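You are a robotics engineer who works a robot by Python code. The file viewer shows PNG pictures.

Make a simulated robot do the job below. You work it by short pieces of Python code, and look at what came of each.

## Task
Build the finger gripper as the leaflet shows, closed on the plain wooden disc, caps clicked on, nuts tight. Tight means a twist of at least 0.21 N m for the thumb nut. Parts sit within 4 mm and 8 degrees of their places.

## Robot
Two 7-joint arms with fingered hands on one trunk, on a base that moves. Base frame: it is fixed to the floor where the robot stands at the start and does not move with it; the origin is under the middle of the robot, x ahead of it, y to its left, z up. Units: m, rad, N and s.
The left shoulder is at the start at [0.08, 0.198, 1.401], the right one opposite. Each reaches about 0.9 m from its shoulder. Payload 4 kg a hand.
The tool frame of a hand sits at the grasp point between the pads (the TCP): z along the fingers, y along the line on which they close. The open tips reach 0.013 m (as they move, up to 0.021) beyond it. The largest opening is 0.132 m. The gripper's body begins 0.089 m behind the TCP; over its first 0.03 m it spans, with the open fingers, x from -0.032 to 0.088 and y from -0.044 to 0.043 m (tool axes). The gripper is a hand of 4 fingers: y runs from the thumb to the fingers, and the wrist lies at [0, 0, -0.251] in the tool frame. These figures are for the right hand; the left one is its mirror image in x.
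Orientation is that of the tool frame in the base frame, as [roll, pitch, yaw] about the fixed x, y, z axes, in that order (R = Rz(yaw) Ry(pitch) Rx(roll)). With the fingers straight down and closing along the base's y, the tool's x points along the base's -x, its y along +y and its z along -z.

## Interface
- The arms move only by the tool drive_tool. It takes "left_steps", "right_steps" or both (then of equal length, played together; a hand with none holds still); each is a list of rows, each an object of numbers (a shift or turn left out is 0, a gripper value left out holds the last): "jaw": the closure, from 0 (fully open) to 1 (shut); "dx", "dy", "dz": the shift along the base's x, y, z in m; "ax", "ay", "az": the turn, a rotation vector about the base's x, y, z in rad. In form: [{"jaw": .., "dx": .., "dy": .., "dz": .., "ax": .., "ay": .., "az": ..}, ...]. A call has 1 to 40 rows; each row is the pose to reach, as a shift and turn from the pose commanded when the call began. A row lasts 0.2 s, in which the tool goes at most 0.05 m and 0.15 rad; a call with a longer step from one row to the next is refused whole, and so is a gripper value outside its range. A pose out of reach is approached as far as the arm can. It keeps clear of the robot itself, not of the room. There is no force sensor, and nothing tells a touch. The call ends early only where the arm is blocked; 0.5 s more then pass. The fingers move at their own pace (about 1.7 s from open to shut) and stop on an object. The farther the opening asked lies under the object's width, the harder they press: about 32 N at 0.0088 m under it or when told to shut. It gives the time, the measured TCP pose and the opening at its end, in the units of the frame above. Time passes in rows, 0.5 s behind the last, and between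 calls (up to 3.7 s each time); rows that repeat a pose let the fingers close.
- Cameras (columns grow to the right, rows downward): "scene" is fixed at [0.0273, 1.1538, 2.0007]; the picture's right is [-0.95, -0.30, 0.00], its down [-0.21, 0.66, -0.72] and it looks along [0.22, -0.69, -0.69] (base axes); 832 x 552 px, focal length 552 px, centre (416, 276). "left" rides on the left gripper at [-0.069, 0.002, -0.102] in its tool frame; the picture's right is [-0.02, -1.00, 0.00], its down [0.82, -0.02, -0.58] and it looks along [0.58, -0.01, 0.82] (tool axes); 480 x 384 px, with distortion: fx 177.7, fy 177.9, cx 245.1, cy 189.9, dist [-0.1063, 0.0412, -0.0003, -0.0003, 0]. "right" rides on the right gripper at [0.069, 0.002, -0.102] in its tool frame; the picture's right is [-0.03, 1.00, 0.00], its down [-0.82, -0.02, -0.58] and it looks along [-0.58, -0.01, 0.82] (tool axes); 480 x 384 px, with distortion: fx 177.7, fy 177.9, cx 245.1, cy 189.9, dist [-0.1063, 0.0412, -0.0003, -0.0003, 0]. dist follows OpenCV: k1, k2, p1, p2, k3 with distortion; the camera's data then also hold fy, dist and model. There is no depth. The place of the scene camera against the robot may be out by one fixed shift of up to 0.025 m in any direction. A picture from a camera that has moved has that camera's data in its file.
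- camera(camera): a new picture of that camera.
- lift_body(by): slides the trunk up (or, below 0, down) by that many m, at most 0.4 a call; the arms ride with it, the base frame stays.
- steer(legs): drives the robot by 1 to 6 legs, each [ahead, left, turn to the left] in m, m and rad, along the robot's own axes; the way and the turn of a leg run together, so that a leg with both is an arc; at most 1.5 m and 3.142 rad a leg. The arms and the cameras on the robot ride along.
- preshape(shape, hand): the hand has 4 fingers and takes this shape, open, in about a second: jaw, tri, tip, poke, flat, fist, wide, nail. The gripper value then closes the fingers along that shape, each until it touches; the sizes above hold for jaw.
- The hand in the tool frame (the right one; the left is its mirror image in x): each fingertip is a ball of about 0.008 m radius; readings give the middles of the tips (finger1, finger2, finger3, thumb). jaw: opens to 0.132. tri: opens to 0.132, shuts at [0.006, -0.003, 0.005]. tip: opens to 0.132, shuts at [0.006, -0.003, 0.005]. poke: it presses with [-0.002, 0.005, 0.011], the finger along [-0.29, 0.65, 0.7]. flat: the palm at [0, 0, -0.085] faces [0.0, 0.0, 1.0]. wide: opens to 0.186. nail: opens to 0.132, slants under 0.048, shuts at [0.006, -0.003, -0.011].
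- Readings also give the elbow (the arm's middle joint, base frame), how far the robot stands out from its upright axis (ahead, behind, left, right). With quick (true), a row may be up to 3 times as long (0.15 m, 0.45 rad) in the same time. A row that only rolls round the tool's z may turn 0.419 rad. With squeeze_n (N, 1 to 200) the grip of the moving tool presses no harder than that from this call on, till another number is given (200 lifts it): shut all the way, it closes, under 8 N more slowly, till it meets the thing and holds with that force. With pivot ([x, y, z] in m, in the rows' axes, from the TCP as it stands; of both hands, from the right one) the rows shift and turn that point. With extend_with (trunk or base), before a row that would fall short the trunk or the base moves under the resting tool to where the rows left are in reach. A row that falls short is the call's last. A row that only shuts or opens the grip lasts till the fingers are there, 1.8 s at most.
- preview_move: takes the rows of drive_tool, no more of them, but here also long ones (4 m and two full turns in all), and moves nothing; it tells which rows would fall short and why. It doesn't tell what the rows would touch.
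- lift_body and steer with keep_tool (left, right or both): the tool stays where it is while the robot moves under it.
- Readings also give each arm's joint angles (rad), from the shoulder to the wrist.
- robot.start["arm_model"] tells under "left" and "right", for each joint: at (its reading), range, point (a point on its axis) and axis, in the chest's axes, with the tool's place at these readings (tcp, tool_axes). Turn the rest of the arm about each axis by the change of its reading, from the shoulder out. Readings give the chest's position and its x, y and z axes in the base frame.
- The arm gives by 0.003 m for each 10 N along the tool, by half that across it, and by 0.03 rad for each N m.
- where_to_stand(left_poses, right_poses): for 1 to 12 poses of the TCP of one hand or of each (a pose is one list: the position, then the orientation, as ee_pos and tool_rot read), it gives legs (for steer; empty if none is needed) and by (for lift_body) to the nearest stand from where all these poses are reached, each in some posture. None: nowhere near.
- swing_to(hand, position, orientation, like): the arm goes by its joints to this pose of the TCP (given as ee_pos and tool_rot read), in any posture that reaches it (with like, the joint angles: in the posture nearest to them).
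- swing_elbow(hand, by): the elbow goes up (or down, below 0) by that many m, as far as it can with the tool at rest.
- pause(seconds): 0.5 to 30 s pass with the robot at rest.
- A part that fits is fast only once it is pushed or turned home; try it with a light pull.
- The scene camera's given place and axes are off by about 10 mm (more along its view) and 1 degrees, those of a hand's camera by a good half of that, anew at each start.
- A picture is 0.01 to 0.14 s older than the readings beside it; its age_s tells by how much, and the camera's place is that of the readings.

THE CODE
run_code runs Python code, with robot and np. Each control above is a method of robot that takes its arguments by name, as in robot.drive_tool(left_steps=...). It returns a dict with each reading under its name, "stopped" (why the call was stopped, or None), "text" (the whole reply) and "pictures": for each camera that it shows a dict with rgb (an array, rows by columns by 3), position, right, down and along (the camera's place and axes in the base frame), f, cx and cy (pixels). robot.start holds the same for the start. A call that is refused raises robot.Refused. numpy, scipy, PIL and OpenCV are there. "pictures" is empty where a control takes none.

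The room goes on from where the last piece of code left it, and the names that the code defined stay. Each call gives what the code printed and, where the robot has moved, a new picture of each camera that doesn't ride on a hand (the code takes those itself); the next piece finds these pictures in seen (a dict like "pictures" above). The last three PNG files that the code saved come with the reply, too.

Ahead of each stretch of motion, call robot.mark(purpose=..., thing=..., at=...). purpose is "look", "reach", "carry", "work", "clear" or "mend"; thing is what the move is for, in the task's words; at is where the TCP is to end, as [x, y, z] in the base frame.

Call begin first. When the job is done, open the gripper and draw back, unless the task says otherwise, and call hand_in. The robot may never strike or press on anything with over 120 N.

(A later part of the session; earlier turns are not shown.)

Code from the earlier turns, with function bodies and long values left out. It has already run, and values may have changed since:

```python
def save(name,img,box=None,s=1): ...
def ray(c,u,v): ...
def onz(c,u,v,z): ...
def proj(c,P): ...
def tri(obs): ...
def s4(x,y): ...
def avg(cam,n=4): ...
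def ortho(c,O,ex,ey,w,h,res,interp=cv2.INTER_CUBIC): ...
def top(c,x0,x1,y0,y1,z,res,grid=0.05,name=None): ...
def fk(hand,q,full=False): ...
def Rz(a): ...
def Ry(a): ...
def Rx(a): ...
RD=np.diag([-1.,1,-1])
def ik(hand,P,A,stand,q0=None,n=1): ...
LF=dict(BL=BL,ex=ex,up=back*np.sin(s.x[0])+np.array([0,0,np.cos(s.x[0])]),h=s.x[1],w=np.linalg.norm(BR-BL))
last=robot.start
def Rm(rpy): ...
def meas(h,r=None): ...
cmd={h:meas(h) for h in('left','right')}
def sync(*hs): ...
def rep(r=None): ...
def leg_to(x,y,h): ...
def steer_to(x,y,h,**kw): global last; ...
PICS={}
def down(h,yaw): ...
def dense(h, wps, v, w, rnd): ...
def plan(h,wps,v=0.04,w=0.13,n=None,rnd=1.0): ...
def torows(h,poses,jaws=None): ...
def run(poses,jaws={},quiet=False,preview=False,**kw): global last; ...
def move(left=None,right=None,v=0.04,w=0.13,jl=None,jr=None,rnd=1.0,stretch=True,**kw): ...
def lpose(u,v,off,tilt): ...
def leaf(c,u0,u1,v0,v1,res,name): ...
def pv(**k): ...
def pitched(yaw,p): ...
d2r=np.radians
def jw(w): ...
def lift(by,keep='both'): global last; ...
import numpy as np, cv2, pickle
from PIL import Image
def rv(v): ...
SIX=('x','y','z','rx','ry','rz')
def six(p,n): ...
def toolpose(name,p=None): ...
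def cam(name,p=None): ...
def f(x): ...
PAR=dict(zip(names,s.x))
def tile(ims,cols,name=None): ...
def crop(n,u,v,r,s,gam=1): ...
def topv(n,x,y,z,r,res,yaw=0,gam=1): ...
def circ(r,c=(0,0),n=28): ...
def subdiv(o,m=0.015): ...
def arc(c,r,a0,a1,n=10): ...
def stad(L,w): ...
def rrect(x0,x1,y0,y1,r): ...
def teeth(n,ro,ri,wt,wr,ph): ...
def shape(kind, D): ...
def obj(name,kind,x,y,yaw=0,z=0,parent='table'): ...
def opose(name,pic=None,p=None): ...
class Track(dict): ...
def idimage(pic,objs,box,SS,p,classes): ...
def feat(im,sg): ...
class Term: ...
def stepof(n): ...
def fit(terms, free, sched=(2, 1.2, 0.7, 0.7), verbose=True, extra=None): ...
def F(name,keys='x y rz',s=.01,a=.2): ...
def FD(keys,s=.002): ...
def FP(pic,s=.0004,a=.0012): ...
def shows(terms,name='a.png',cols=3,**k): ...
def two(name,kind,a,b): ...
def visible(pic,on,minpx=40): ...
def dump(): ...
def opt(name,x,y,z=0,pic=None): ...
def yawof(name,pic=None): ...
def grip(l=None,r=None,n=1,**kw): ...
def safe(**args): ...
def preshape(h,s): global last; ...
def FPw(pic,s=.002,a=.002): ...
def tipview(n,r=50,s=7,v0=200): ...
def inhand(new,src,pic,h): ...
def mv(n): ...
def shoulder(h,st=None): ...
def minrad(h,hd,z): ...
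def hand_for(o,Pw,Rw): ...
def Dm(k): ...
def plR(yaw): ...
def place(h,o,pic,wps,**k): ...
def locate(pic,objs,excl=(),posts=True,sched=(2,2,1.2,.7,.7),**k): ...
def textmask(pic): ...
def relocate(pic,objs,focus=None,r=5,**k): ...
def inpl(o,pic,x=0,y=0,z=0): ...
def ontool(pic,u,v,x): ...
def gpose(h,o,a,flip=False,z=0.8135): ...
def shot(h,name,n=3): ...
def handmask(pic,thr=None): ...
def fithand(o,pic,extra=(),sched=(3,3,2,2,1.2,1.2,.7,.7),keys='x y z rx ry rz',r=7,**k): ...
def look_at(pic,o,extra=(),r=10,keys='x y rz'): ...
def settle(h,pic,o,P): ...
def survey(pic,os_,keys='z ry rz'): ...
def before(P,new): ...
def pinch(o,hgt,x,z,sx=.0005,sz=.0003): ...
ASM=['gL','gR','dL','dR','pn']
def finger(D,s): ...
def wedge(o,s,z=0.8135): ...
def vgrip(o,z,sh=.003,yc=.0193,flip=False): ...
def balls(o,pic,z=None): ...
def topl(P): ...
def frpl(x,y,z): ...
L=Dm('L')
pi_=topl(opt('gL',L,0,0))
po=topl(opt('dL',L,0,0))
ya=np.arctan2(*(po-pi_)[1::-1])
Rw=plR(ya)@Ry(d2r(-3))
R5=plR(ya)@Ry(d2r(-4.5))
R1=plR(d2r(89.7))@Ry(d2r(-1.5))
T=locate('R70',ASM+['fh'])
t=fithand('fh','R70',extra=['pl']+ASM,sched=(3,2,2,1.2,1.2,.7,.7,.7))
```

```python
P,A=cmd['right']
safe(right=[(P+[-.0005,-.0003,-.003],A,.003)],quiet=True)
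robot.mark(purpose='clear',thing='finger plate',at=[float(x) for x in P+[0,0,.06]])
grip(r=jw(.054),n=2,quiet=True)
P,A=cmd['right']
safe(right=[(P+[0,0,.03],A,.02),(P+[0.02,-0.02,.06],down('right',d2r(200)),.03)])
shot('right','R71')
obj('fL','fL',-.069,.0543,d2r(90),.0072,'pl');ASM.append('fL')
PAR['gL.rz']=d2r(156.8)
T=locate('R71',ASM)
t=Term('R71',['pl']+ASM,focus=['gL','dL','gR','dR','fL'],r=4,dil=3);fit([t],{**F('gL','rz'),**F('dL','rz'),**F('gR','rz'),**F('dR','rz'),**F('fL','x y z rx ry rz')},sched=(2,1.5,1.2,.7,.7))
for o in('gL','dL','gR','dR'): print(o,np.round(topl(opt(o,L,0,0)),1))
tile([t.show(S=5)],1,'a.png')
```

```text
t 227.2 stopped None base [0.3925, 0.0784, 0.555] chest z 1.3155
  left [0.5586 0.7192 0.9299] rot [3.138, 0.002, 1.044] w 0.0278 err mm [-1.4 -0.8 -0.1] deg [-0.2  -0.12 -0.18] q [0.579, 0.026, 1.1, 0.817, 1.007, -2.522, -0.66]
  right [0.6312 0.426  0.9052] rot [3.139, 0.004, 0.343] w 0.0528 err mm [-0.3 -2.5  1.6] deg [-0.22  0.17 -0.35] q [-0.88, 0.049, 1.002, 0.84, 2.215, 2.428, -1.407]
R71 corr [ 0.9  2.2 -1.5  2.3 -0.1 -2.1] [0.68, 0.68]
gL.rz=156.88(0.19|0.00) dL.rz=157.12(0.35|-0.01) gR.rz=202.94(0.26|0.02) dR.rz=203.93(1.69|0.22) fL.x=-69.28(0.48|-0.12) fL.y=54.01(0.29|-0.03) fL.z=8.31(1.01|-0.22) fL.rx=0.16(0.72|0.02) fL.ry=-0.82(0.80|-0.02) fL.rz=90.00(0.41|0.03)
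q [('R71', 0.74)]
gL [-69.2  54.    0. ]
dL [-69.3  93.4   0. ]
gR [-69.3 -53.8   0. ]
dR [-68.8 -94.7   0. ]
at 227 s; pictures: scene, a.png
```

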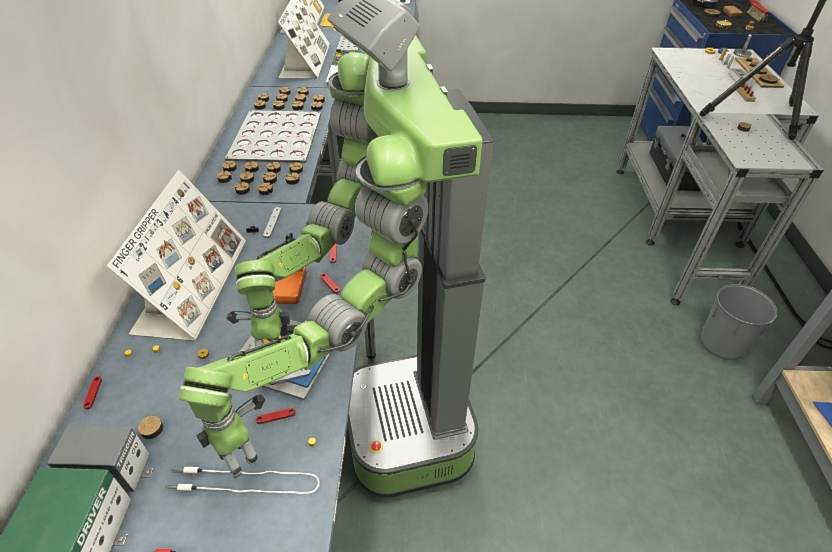

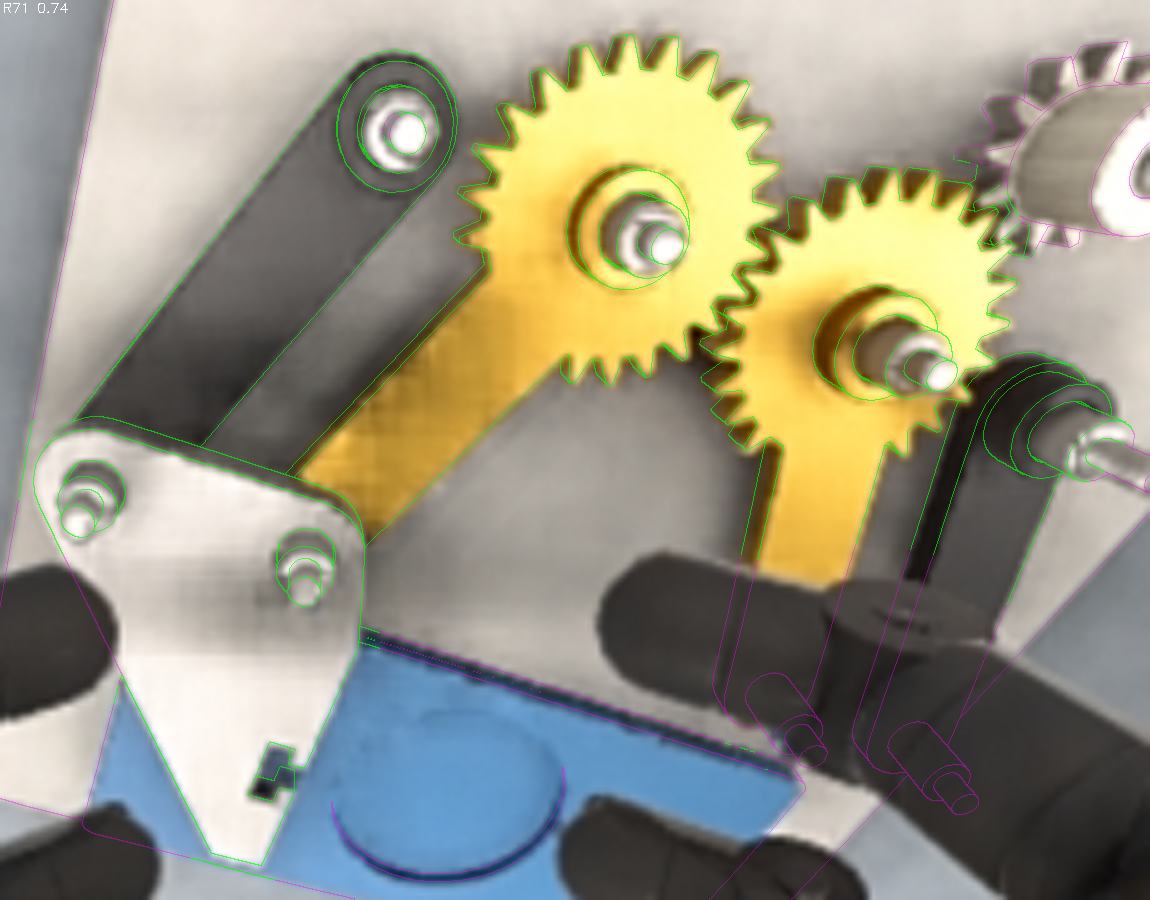

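```python
PAR['dR.rz']=d2r(203.7);PAR['fL.z']=.0075;PAR['fL.rx']=PAR['fL.ry']=0;dump()
for j in robot.start['arm_model']['right']['joints'] if 'joints' in robot.start['arm_model']['right'] else robot.start['arm_model']['right'].items(): print(j)
for fl in(0,1):
    Pg,Ag=vgrip('f2',.816,flip=fl);print(Pg,np.degrees(np.arctan2(*(Ag@RD)[1::-1,0])),np.linalg.norm((Pg-shoulder('right'))[:2]))
print(list(PICS))
```

```text
('at', [-0.75625, -0.73129, 1.58389, 1.20672, 1.85371, 2.85257, 1.03917])
('range', [[-1.8675, 1.8675], [-1.15192, 2.16421], [-0.45379, 1.65806], [0.03491, 2.56563], [-2.86234, 2.86234], [-2.86234, 2.86234], [-3.00197, 3.00197]])
('point', [[0.0785, -0.1987, 0.1001], [0.0786, -0.1986, 0.0001], [-0.0029, -0.2755, -0.1251], [0.1064, -0.1724, -0.2083], [0.1814, -0.1016, -0.1942], [0.3146, 0.0241, -0.0966], [0.3147, 0.0241, -0.1666]])
('axis', [[0.001, 0.0007, -1.0], [0.6862, -0.7274, 0.0002], [0.6862, -0.7274, 0.0002], [0.6862, -0.7274, 0.0002], [0.6419, 0.6056, 0.4703], [0.4397, 0.747, -0.4986], [0.0017, 0.0011, -1.0]])
('slides', [False, False, False, False, False, False, False])
('tcp', [0.315, 0.0243, -0.3479])
('tool_axes', [[-1.0, -0.0002, -0.0017], [-0.0002, 1.0, 0.0011], [0.0017, 0.0011, -1.0]])
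[ 1.2013 -0.0173  0.816 ] -109.06798200134465 0.6350177392370928
[ 1.2013 -0.0173  0.816 ] 70.93201799865535 0.6350177392370928
['L0', 'R0', 'S0', 'L1', 'R1', 'L2', 'R2', 'R3', 'L3', 'LF1', 'R4', 'LF2', 'LF3', 'LF4', 'L5', 'R5', 'L6', 'R6', 'L7', 'R7', 'L8', 'R8', 'L9', 'R9', 'L10', 'R10', 'L11', 'R11', 'L12', 'R12', 'R13', 'R14', 'R15', 'R16', 'R17', 'R18', 'R19', 'R20', 'R21', 'R22', 'L13', 'L14', 'L15', 'L16', 'R23', 'L17', 'R24', 'S1', 'L18', 'L19', 'L20', 'S2', 'R25', 'R26', 'R27', 'R28', 'R29', 'R30', 'R31', 'R32', 'R33', 'R34', 'R35', 'R36', 'R37', 'S3', 'R38', 'R39', 'R40', 'R41', 'R42', 'R43', 'R44', 'R45', 'R46', 'R47', 'R48', 'R49', 'R50', 'R51', 'L21', 'R52', 'L22', 'L23', 'L24', 'L25', 'L26', 'L27', 'L28', 'L29', 'R53', 'R54', 'R55', 'R56', 'R57', 'R58', 'R59', 'R60', 'R61', 'R62', 'R63', 'R64', 'R65', 'R66', 'S67', 'R67', 'L67', 'R68', 'R69', 'R70', 'R71']
at 227 s; pictures: none, as the robot has not moved
```

```python
print({k:np.round(v,4) for k,v in LF.items()})
c=cam('S67');q=PICS['R67']['q'];Pq,Aq,pts=fk('right',q,True);Cp=np.array([0.3995,0.083,1.3142]);Wp=pts@Rz(.555).T+Cp;print(np.round(Wp,3),Rz(.555)@Pq+Cp)
S_=8;u0,v0,r_=230,175,65
im=crop('S67',u0,v0,r_,S_,1)
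for w in Wp[3:]:
    uv=proj(c,w);rr=0.04/((w-c['position'])@c['along'])*c['f'];cv2.circle(im,tuple(np.int32((uv-[u0-r_,v0-r_]+.5)*S_)),int(rr*S_),(255,0,255),1)
uv=proj(c,np.array([1.12,.035,1.09]));cv2.circle(im,tuple(np.int32((uv-[u0-r_,v0-r_]+.5)*S_)),4,(255,0,0),1)
Image.fromarray(im).save('a.png')
K=np.array([1.12,.035,1.09])
for n,cc in PICS.items():
    cc=cam(n) if n[0] in 'RLS' and 'rgb' in cc else None
    try:
        d=(K-cc['position']);uv=proj(cc,K)
        if d@cc['along']>0.35*np.linalg.norm(d) and 0<uv[0]<cc['rgb'].shape[1] and 0<uv[1]<cc['rgb'].shape[0]: print(n,np.round(uv),np.round(cc['position'],2),end='; ')
    except Exception as e: pass
```

```text
{'BL': array([0.8929, 0.4197, 0.83  ]), 'ex': array([ 0.2017, -0.9795,  0.    ]), 'up': array([0.4818, 0.0992, 0.8706]), 'h': np.float64(0.2999), 'w': np.float64(0.4238), 'n': array([-0.8528, -0.1756,  0.4919])}
[[ 0.571 -0.045  1.414]
 [ 0.571 -0.044  1.314]
 [ 0.668 -0.051  1.177]
 [ 0.834 -0.061  1.137]
 [ 0.929 -0.067  1.094]
 [ 1.136 -0.081  1.08 ]
 [ 1.136 -0.081  1.01 ]] [ 1.1364 -0.0802  0.8291]
S0 [180. 169.] [0.04 1.15 2.  ]; R2 [ 45. 382.] [0.63 0.29 1.14]; S1 [180. 169.] [0.04 1.15 2.  ]; S2 [180. 169.] [0.04 1.15 2.  ]; S3 [180. 169.] [0.04 1.15 2.  ]; S67 [180. 169.] [0.04 1.15 2.  ];
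at 227 s; pictures: a.png
```

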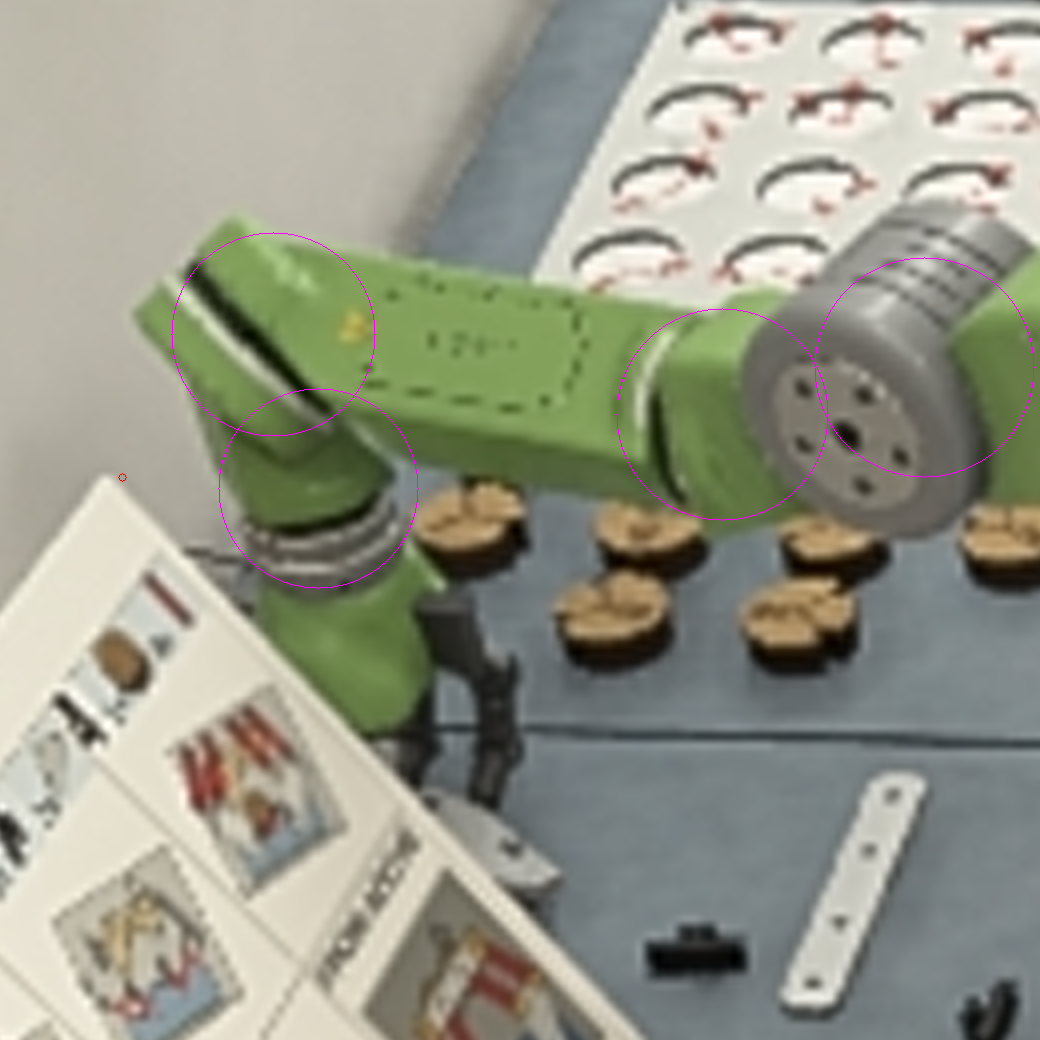

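```python
c=cam('S67')
for uv in[(356,340),(347,410),(337,520),(356,207),(306,205)]: print(uv,np.round(onz(c,*uv,.8202),3))
for uv in[(371,356),(338,205)]: print('leg',np.round(onz(c,*uv,0),3))
im=top(c,-.1,1.0,-.5,.7,.18,.001,name=None)
im0=top(cam('S0'),-.4,1.0,-.5,.9,0.0,.0013,name=None)
print(type(im),getattr(im,'shape',None))
Image.fromarray(cv2.resize(PICS['S0']['rgb'],None,fx=1.8,fy=1.8,interpolation=cv2.INTER_CUBIC)).save('b.png')
print(robot.start['stands out'])
```

```text
(356, 340) [0.483 0.273 0.82 ]
(347, 410) [0.421 0.485 0.82 ]
(337, 520) [0.336 0.737 0.82 ]
(356, 207) [ 0.712 -0.288  0.82 ]
(306, 205) [ 0.884 -0.243  0.82 ]
leg [ 0.69  -0.272  0.   ]
leg [ 1.289 -1.273  0.   ]
<class 'numpy.ndarray'> (1100, 1200, 3)
[0.443, 0.275, 0.483, 0.358]
at 227 s; pictures: b.png
```

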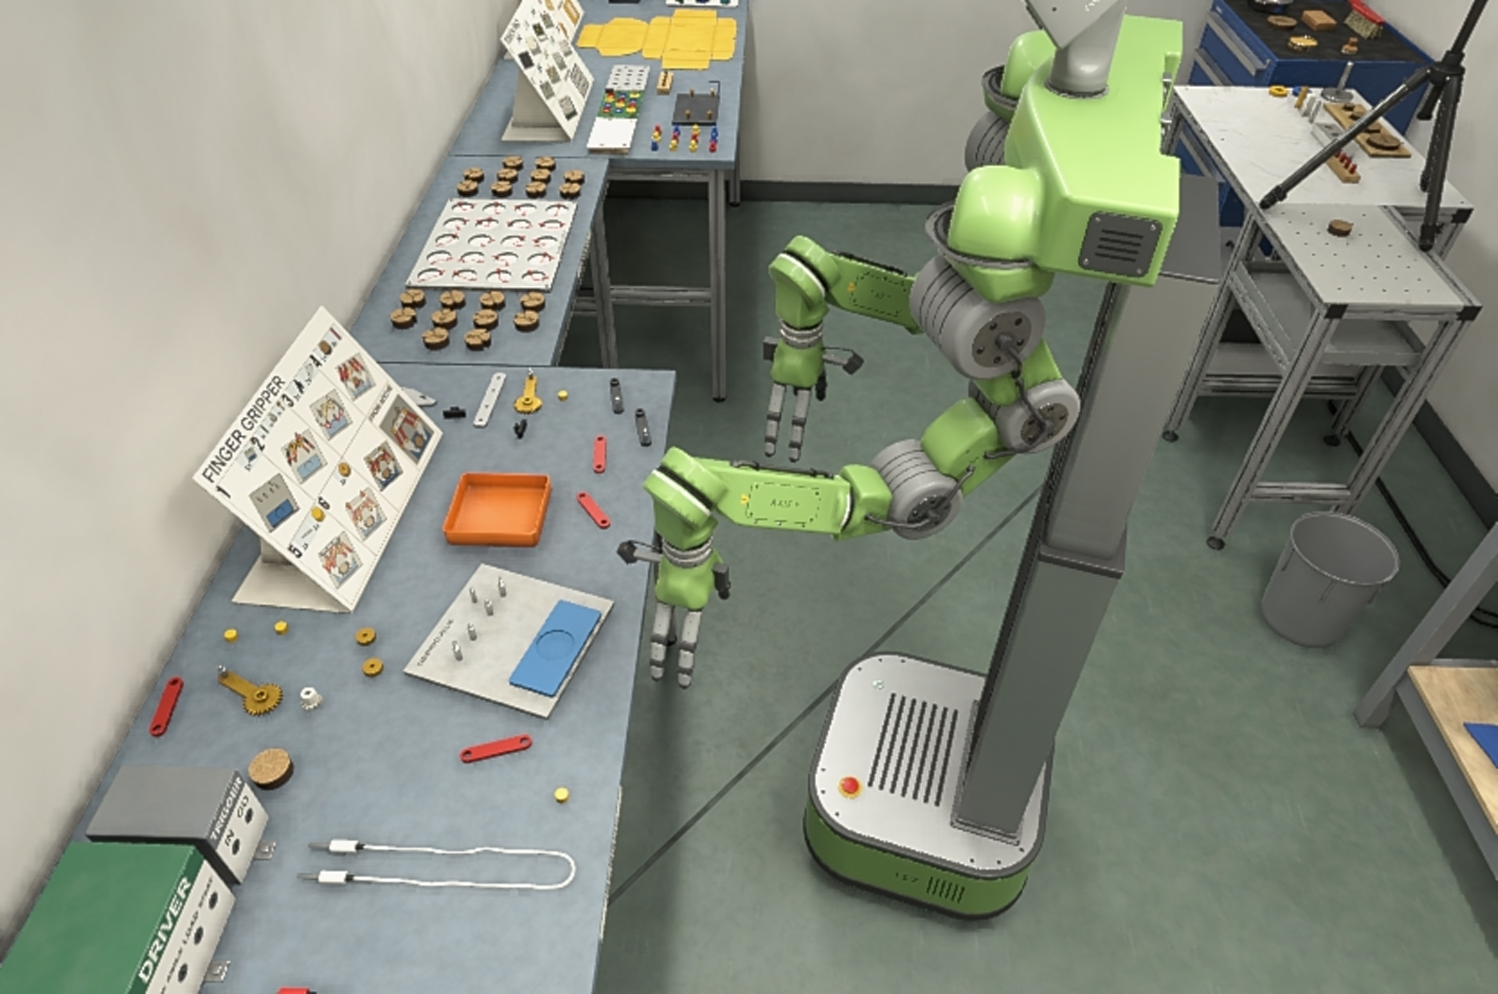

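```python
Pg,Ag=vgrip('f2',.816,flip=True)
robot.mark(purpose='reach',thing='finger plate',at=[float(x) for x in Pg])
r=steer_to(.455,.025,.33,keep_tool='left')
S=shoulder('right');print(S,shoulder('left'),np.linalg.norm((Pg-S)[:2]))
WR=[([.85,.17,.945],down('right',d2r(150))),([.94,.03,.96],down('right',d2r(115))),([1.02,-.075,.95],down('right',d2r(90))),([1.14,-.075,.90],down('right',d2r(73))),(Pg+[-.012,-.018,.05],Ag,.025)]
WL=[([.36,.70,.94],down('left',d2r(-100)))]
for w in WR: print(np.round(w[0],3),np.linalg.norm((np.array(w[0])-S)[:2]))
print(pv(right=WR+[(Pg,Ag)],left=WL))
```

```text
t 230.1 stopped None base [0.4559, 0.0281, 0.329] chest z 1.3144
  left [0.5584 0.7194 0.9304] rot [3.135, 0.004, 1.044] w 0.0278 err mm [0. 0. 0.] deg [0. 0. 0.] q [1.058, 0.108, 1.031, 0.791, 1.0, -2.512, -0.92]
  right [0.7641 0.3133 0.9042] rot [3.137, 0.004, 0.117] w 0.0528 err mm [0. 0. 0.] deg [0. 0. 0.] q [-0.878, 0.049, 1.004, 0.838, 2.213, 2.429, -1.412]
[ 0.5976 -0.1294  0.    ] [0.4696 0.2453 0.    ] 0.6140415045676983
[0.85  0.17  0.945] 0.39163065154070803
[0.94 0.03 0.96] 0.3777149320273146
[ 1.02  -0.075  0.95 ] 0.4259102144318178
[ 1.14  -0.075  0.9  ] 0.545141930265063
[ 1.189 -0.035  0.866] 0.5991561582620795
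right hand would fall short: row 21, 22 (row 21: the arm is stretched; short by 0.005 m and 0.0 rad; the last pose is in reach with the trunk moved by -0.05 m; with extend_with the robot looks for a place from which the rows are in reach)
at 230 s; pictures: scene
```

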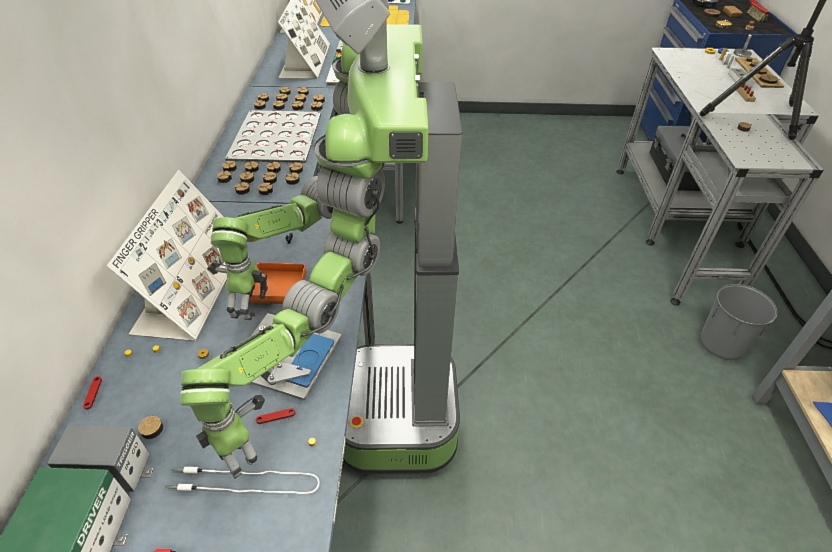

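```python
WR=[([.85,.17,.93],down('right',d2r(150))),([.945,.025,.935],down('right',d2r(115))),([1.02,-.075,.93],down('right',d2r(90))),([1.165,-.06,.905],Ag)]
safe(right=WR,left=WL,v=.045,w=.14,rnd=2.0,jr=jw(.053))
lift(-.04,keep=None)
shot('right','R72');t=look_at('R72','f2')
Pg,Ag=vgrip('f2',.816,flip=True);print(Pg)
tile([cv2.resize(PICS['R72']['rgb'],None,fx=2,fy=2,interpolation=cv2.INTER_CUBIC),t.show(S=4)],2,'a.png')
```

```text
t 234.8 stopped None base [0.4559, 0.0281, 0.329] chest z 1.3188
  left [0.3605 0.6997 0.9415] rot [-3.14, -0.004, 1.395] w 0.0278 err mm [ 0.5 -0.3  1.5] deg [ 0.24  0.05 -0.07] q [1.477, 0.024, 1.11, 0.824, 1.026, -2.553, -0.958]
  right [ 1.1666 -0.0612  0.9058] rot [-3.14, -0.002, -1.898] w 0.0528 err mm [ 1.6 -1.2  0.8] deg [-0.14 -0.05  0.32] q [0.211, 0.656, 0.375, 0.752, 2.349, 2.229, -0.346]
t 236.2 stopped None base [0.4559, 0.0281, 0.329] chest z 1.2803
  left [0.3601 0.6978 0.9021] rot [-3.139, -0.002, 1.395] w 0.0278 err mm [0. 0. 0.] deg [0. 0. 0.] q [1.478, 0.04, 1.058, 0.873, 1.049, -2.581, -0.937]
  right [ 1.1652 -0.0621  0.8658] rot [-3.14, -0.002, -1.898] w 0.0528 err mm [0. 0. 0.] deg [0. 0. 0.] q [0.211, 0.646, 0.4, 0.724, 2.363, 2.206, -0.332]
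f2 [1183.4   -8.9] yaw 16.5 dz -0.1 q 0.90
[ 1.2007 -0.018   0.816 ]
at 236 s; pictures: scene, a.png
```

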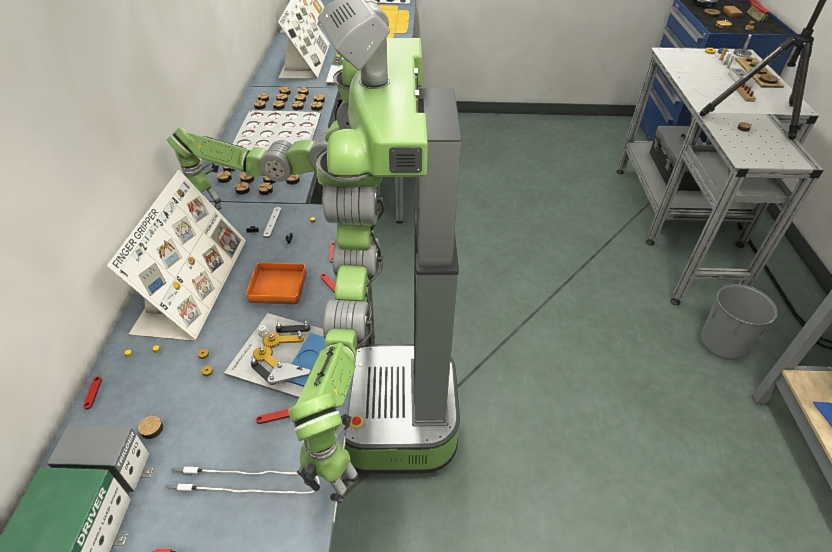

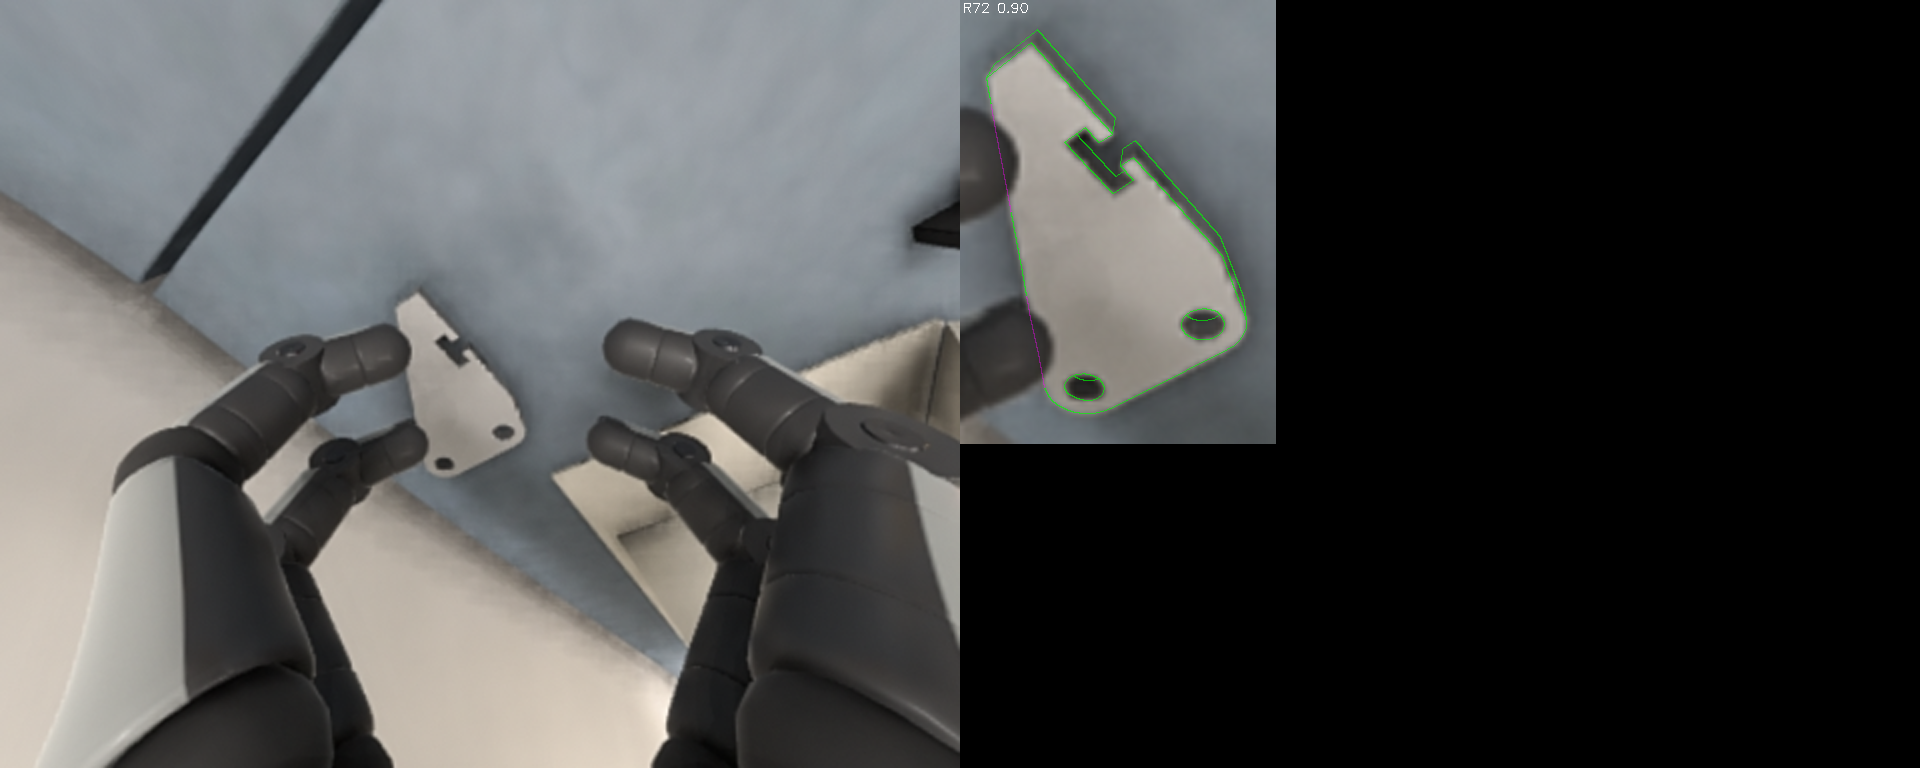

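```python
c=cam('R72')
Wl=[onz(c,*uv,.8202) for uv in[(78,145),(200,243),(335,335)]];print(np.round(Wl,3),np.round(onz(c,276,238,.8225),3))
d=(Wl[1]-Wl[0]);d/=np.linalg.norm(d);nw=np.array([-d[1],d[0],0]);print('wall dist',(Pg-Wl[0])@nw,nw, 'leaflet base',np.linalg.norm((onz(c,276,238,.8225)-Pg)[:2]))
print(pv(right=[(Pg+[0,0,.022],Ag,.025),(Pg,Ag,.01)]))
```

```text
[[ 1.299 -0.129  0.82 ]
 [ 1.26   0.02   0.82 ]
 [ 1.119  0.481  0.82 ]] [1.169 0.039 0.822]
wall dist 0.06716261474339208 [-0.9672 -0.2539  0.    ] leaflet base 0.06512624680794822
every row is in reach
at 236 s; pictures: scene
```

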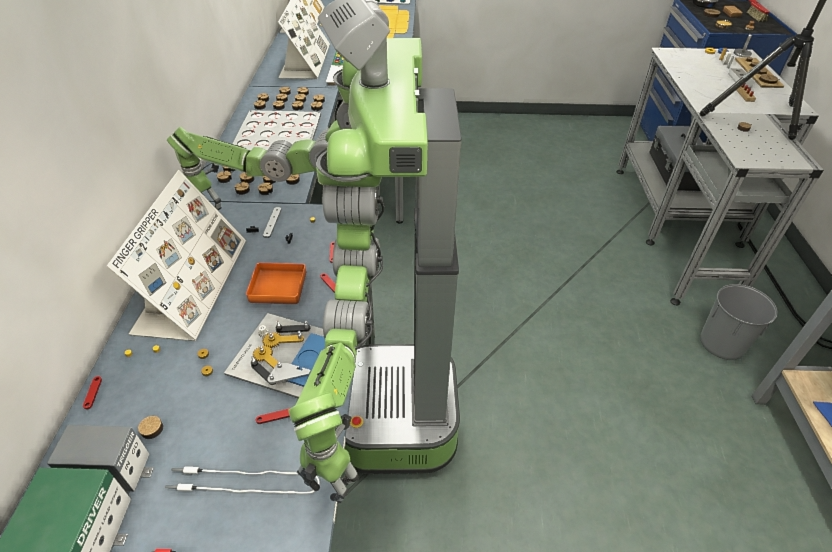

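```python
for nm,uv,x in[('ballL',(192,175),.018),('dkL',(146,174),.026),('mkL',(80,226),.028),('edge',(56,245),.028),('ballR',(315,174),.018),('dkR',(364,173),.026),('mkR',(447,218),.028),('far dkL',(167,227),-.010),('far mkL',(140,268),-.008)]:
    print(nm,ontool('R72',*uv,x))
print(last['right_fingertips'])
Image.fromarray(crop('R72',130,240,130,5,.6)).save('a.png')
c=cam('S0');shot('scene','S72');Image.fromarray(crop('S72',200,170,60,8)).save('b.png')
```

```text
ballL [ 0.018  -0.0344 -0.0061]
dkL [ 0.026  -0.0536 -0.0177]
mkL [ 0.028  -0.0583 -0.0548]
edge [ 0.028  -0.0594 -0.0623]
ballR [ 0.018   0.0349 -0.0074]
dkR [ 0.026   0.0534 -0.0205]
mkR [ 0.028   0.0619 -0.0534]
far dkL [-0.01   -0.0523 -0.0197]
far mkL [-0.008  -0.055  -0.0482]
[[0.0173, 0.0345, -0.0069], [-0.0177, 0.0348, -0.0073], [-0.0182, -0.0349, -0.007], [0.018, -0.0344, -0.0067]]
at 236 s; pictures: a.png, b.png
```

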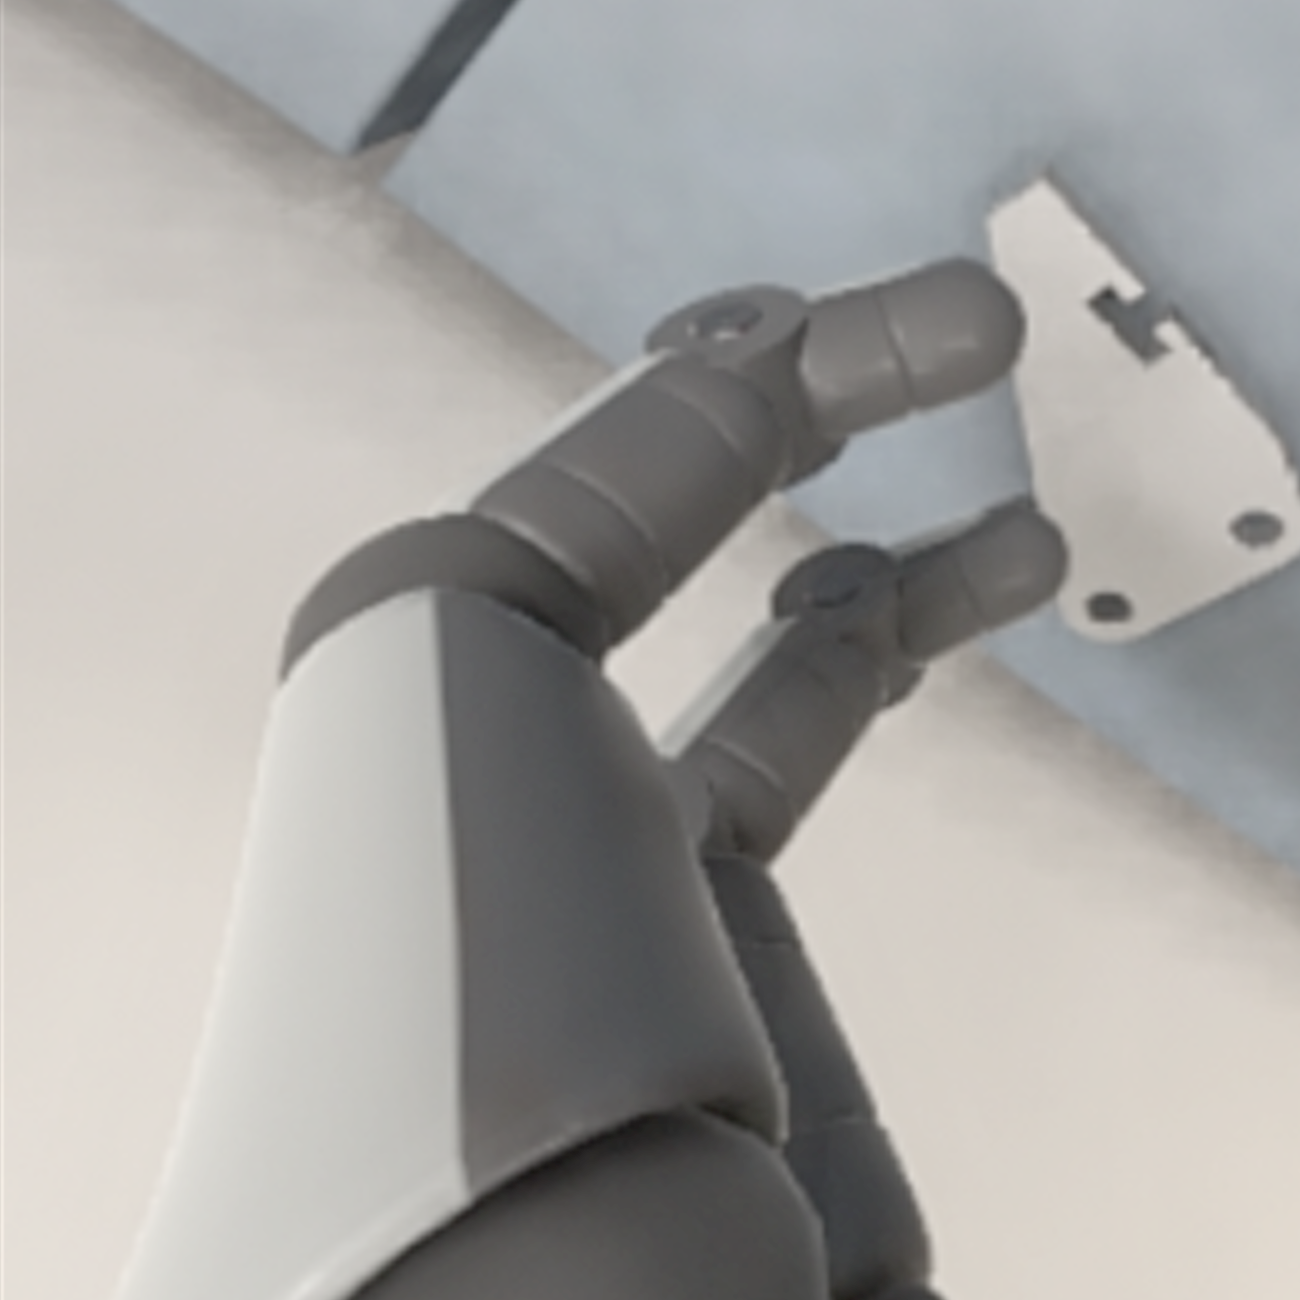

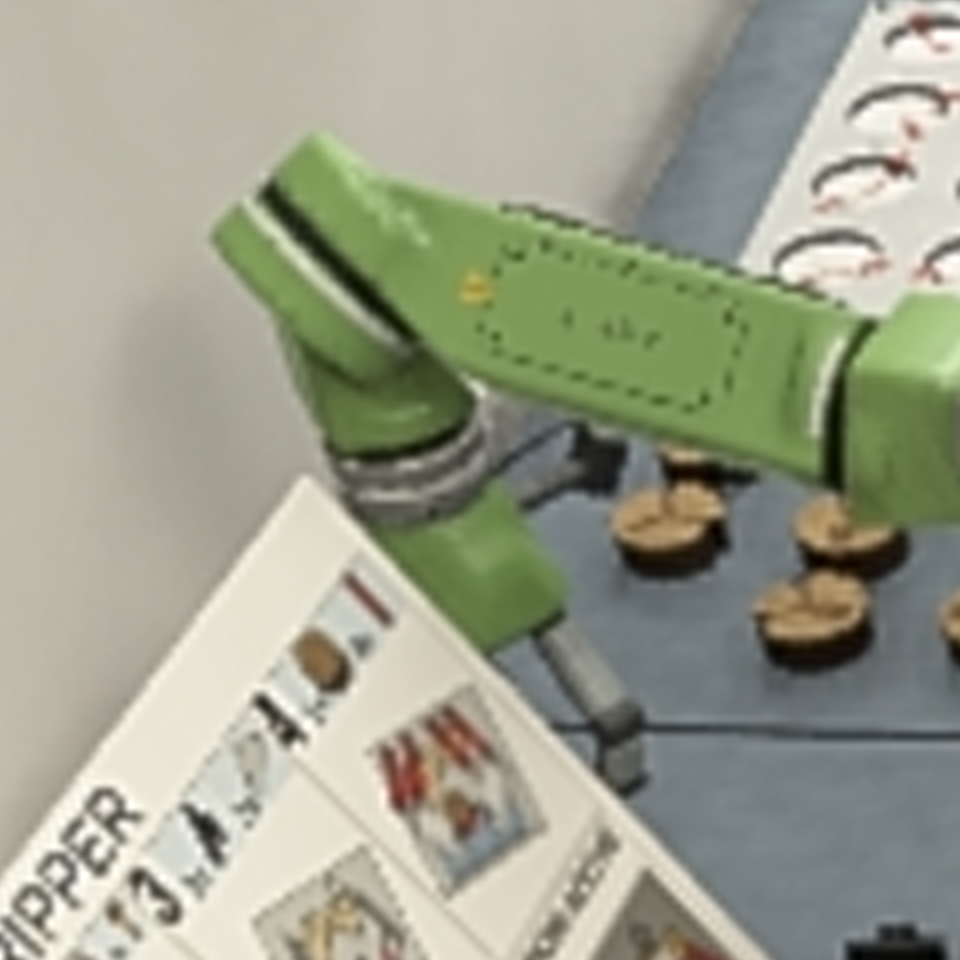

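```python
Pp,Ap=vgrip('f2',.8225,sh=.043,yc=.0193,flip=True);print(Pp,'wall',(Pp-Wl[0])@nw)
t_,R_=opose('f2');print([np.round((R_.T@(Pp+Ap@np.array(x)-t_))*1e3,1) for x in last['right_fingertips']])
dirp=np.array([np.cos(d2r(182)),np.sin(d2r(182)),0])
robot.mark(purpose='work',thing='finger plate',at=[float(x) for x in Pp+.027*dirp])
safe(right=[(Pp+[0,0,.018],Ap,.02),(Pp,Ap,.008),(Pp+.027*dirp,Ap,.007),(Pp+.025*dirp+[0,0,.014],Ap,.012)],rnd=.6)
shot('right','R73')
Image.fromarray(cv2.resize(PICS['R73']['rgb'],None,fx=3,fy=3,interpolation=cv2.INTER_CUBIC)).save('a.png')
```

```text
[ 1.1877 -0.0558  0.8225] wall 0.0893460777726493
[array([-47.4, -40.3,   9.2]), array([-27.3, -11.6,   9.6]), array([ 29.7, -51.7,   9.3]), array([  8.3, -80.9,   9. ])]
t 238.6 stopped None base [0.4559, 0.0281, 0.329] chest z 1.2798
  left [0.36   0.6977 0.9017] rot [-3.14, -0.004, 1.395] w 0.0278 err mm [-0.1 -0.1 -0.4] deg [ 0.1  -0.08 -0.  ] q [1.478, 0.04, 1.058, 0.873, 1.049, -2.58, -0.937]
  right [ 1.163  -0.0556  0.8374] rot [-3.138, 0.002, -1.907] w 0.0536 err mm [0.3 1.1 0.9] deg [ 0.04 -0.23 -0.29] q [0.201, 0.649, 0.323, 0.74, 2.419, 2.112, -0.258]
at 239 s; pictures: scene, a.png
```

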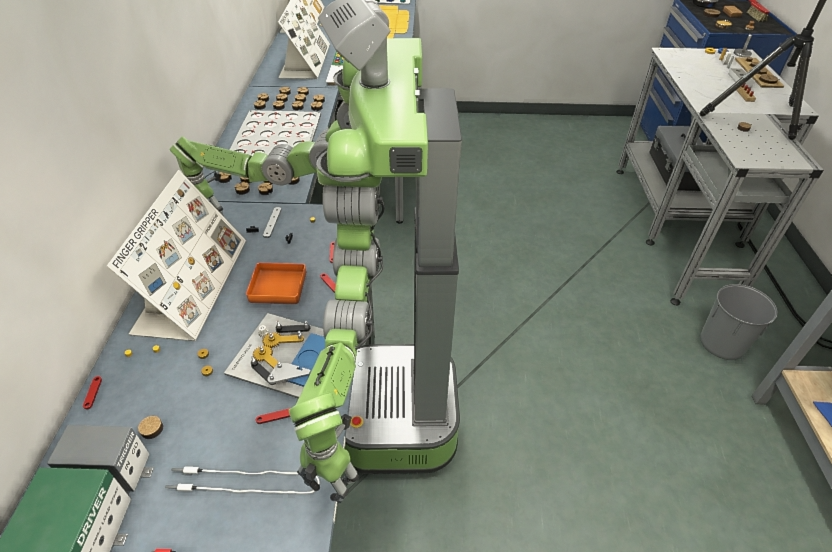

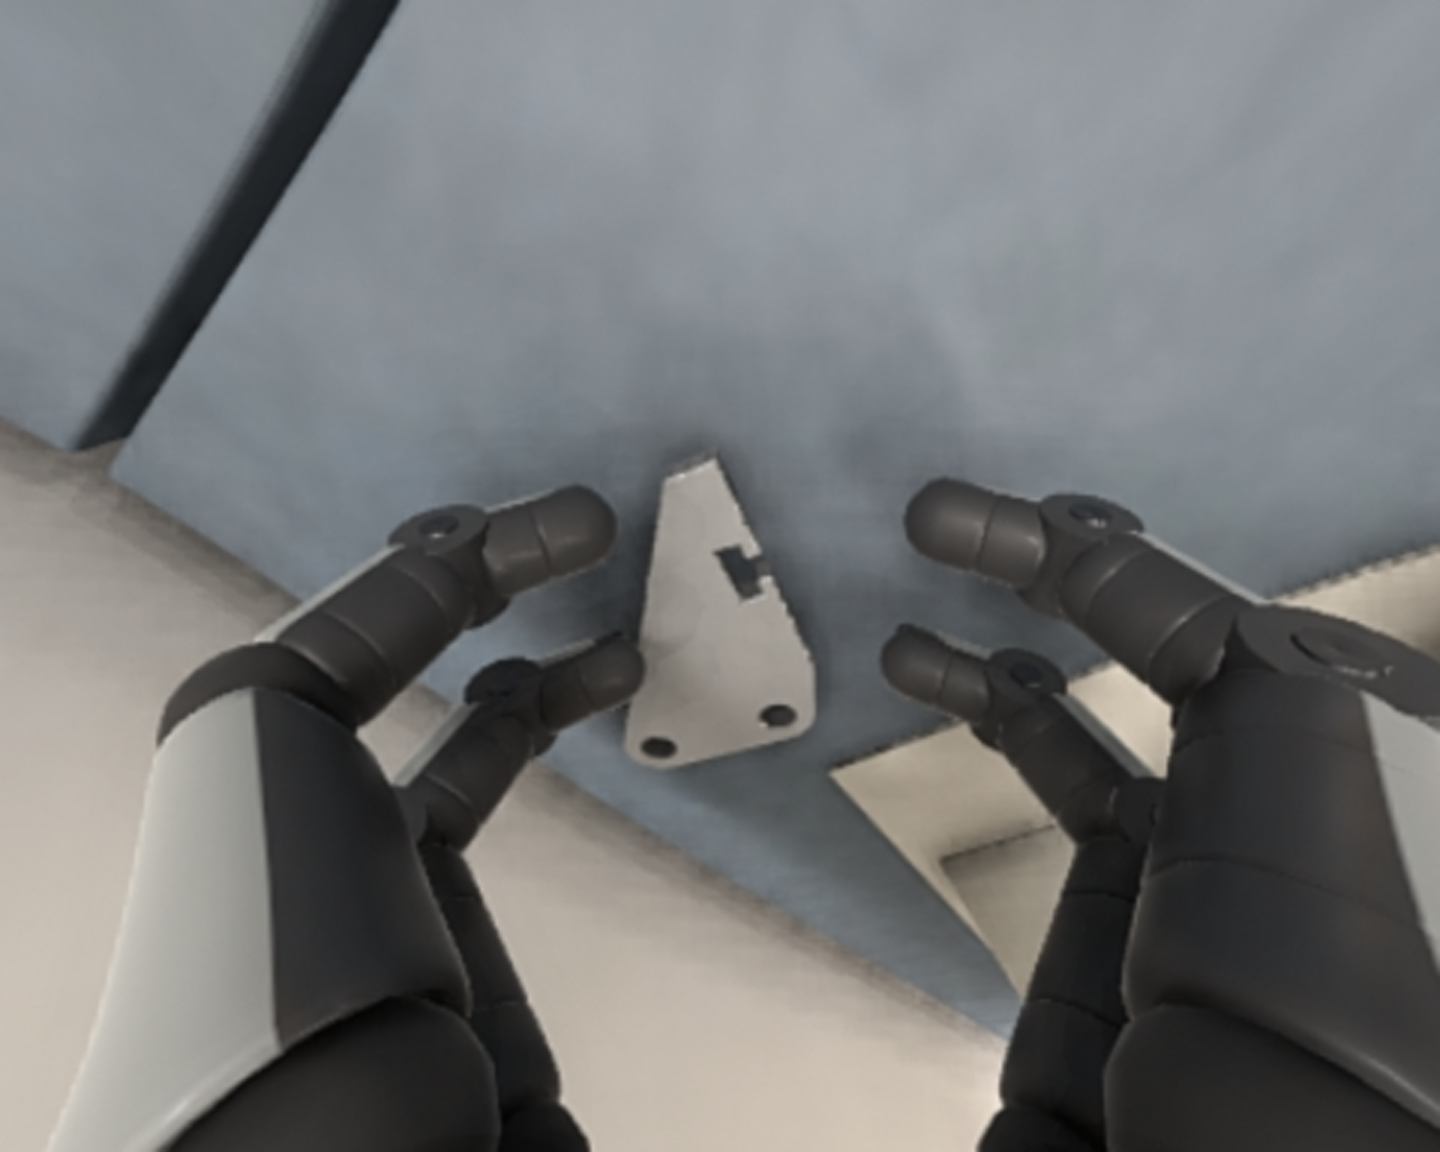

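```python
c=cam('R73');I_=onz(c,778/3,715/3,.8274);O_=onz(c,658/3,747/3,.8274)
PAR['f2.x'],PAR['f2.y']=I_[:2];PAR['f2.rz']=np.arctan2(*(O_-I_)[1::-1])
t=look_at('R73','f2');Pg,Ag=vgrip('f2',.816,flip=True)
psi=np.arctan2(*(Ag@RD)[1::-1,0]);al=psi-np.pi/2-np.arctan2(-nw[1],-nw[0])
print(Pg,np.degrees(psi),'wall',(Pg-Wl[0])@nw,'extent',.073*abs(np.cos(al))+.028*abs(np.sin(al)))
S=shoulder('right');dv=(Pg-S)[:2];dv/=np.linalg.norm(dv);print('corner',np.cross(dv,(K-S)[:2]),np.linalg.norm((K-Pg)[:2]))
print(np.round(onz(c,831/3,772/3,.8225),4),np.round(onz(c,1100/3,662/3,.8225),4))
for b in last['right_fingertips']: print(np.round(Pg+Ag@np.array(b),4),np.round(Pg+Ag@(np.array(b)+[0,np.sign(b[1])*.019,-.012]),4))
tile([t.show(S=6)],1,'a.png')
```

```text
f2 [1176.    -0.4] yaw 2.5 dz -0.6 q 0.88
[ 1.1905 -0.0135  0.816 ] 56.94346662823426 wall 0.07590271220415234 extent 0.06979848164733782
corner 0.06110293097959628 0.08554947903348917
[1.1697 0.0419 0.8225] [1.0815 0.0186 0.8225]
[ 1.1521 -0.0092  0.8229] [1.1362 0.0012 0.8349]
[1.171  0.0203 0.8233] [1.1551 0.0307 0.8353]
[ 1.2284 -0.0176  0.8239] [ 1.2443 -0.028   0.8359]
[ 1.2095 -0.0473  0.8227] [ 1.2254 -0.0577  0.8347]
at 239 s; pictures: a.png
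```

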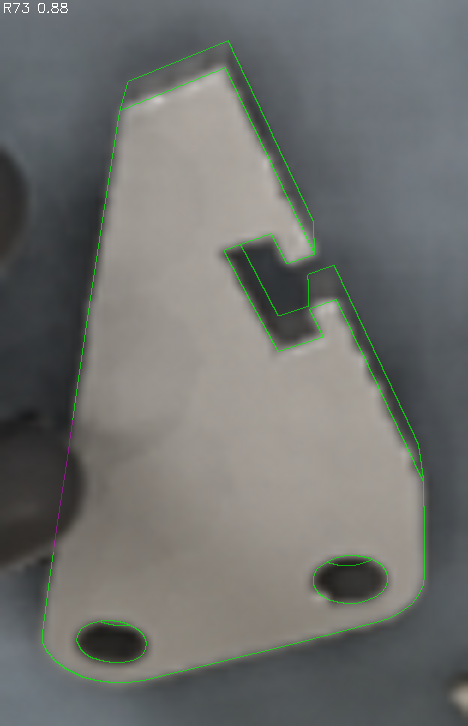

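```python
robot.mark(purpose='reach',thing='finger plate',at=[float(x) for x in Pg])
safe(right=[(Pg+[0,0,.021],Ag,.015),(Pg+[0,0,.006],Ag,.008)],rnd=.6,quiet=True)
settle('right','R74','f2',Pg);print(balls('f2','R74'))
Image.fromarray(crop('R74',255,200,70,7,.7)).save('a.png')
```

```text
tcp-aim [ 0.3 -0.5  6.7] part in hand [ 3.3 19.8 -2.7] tips z [-0.0069, -0.0073, -0.0079, -0.0067] w 0.0536
[array([-23.9,  -8.4,   9.6]), array([-3.9, 20.3, 10.1]), array([ 52. , -19.7,  10.3]), array([ 32. , -48.7,   9. ])]
at 241 s; pictures: scene, a.png
```

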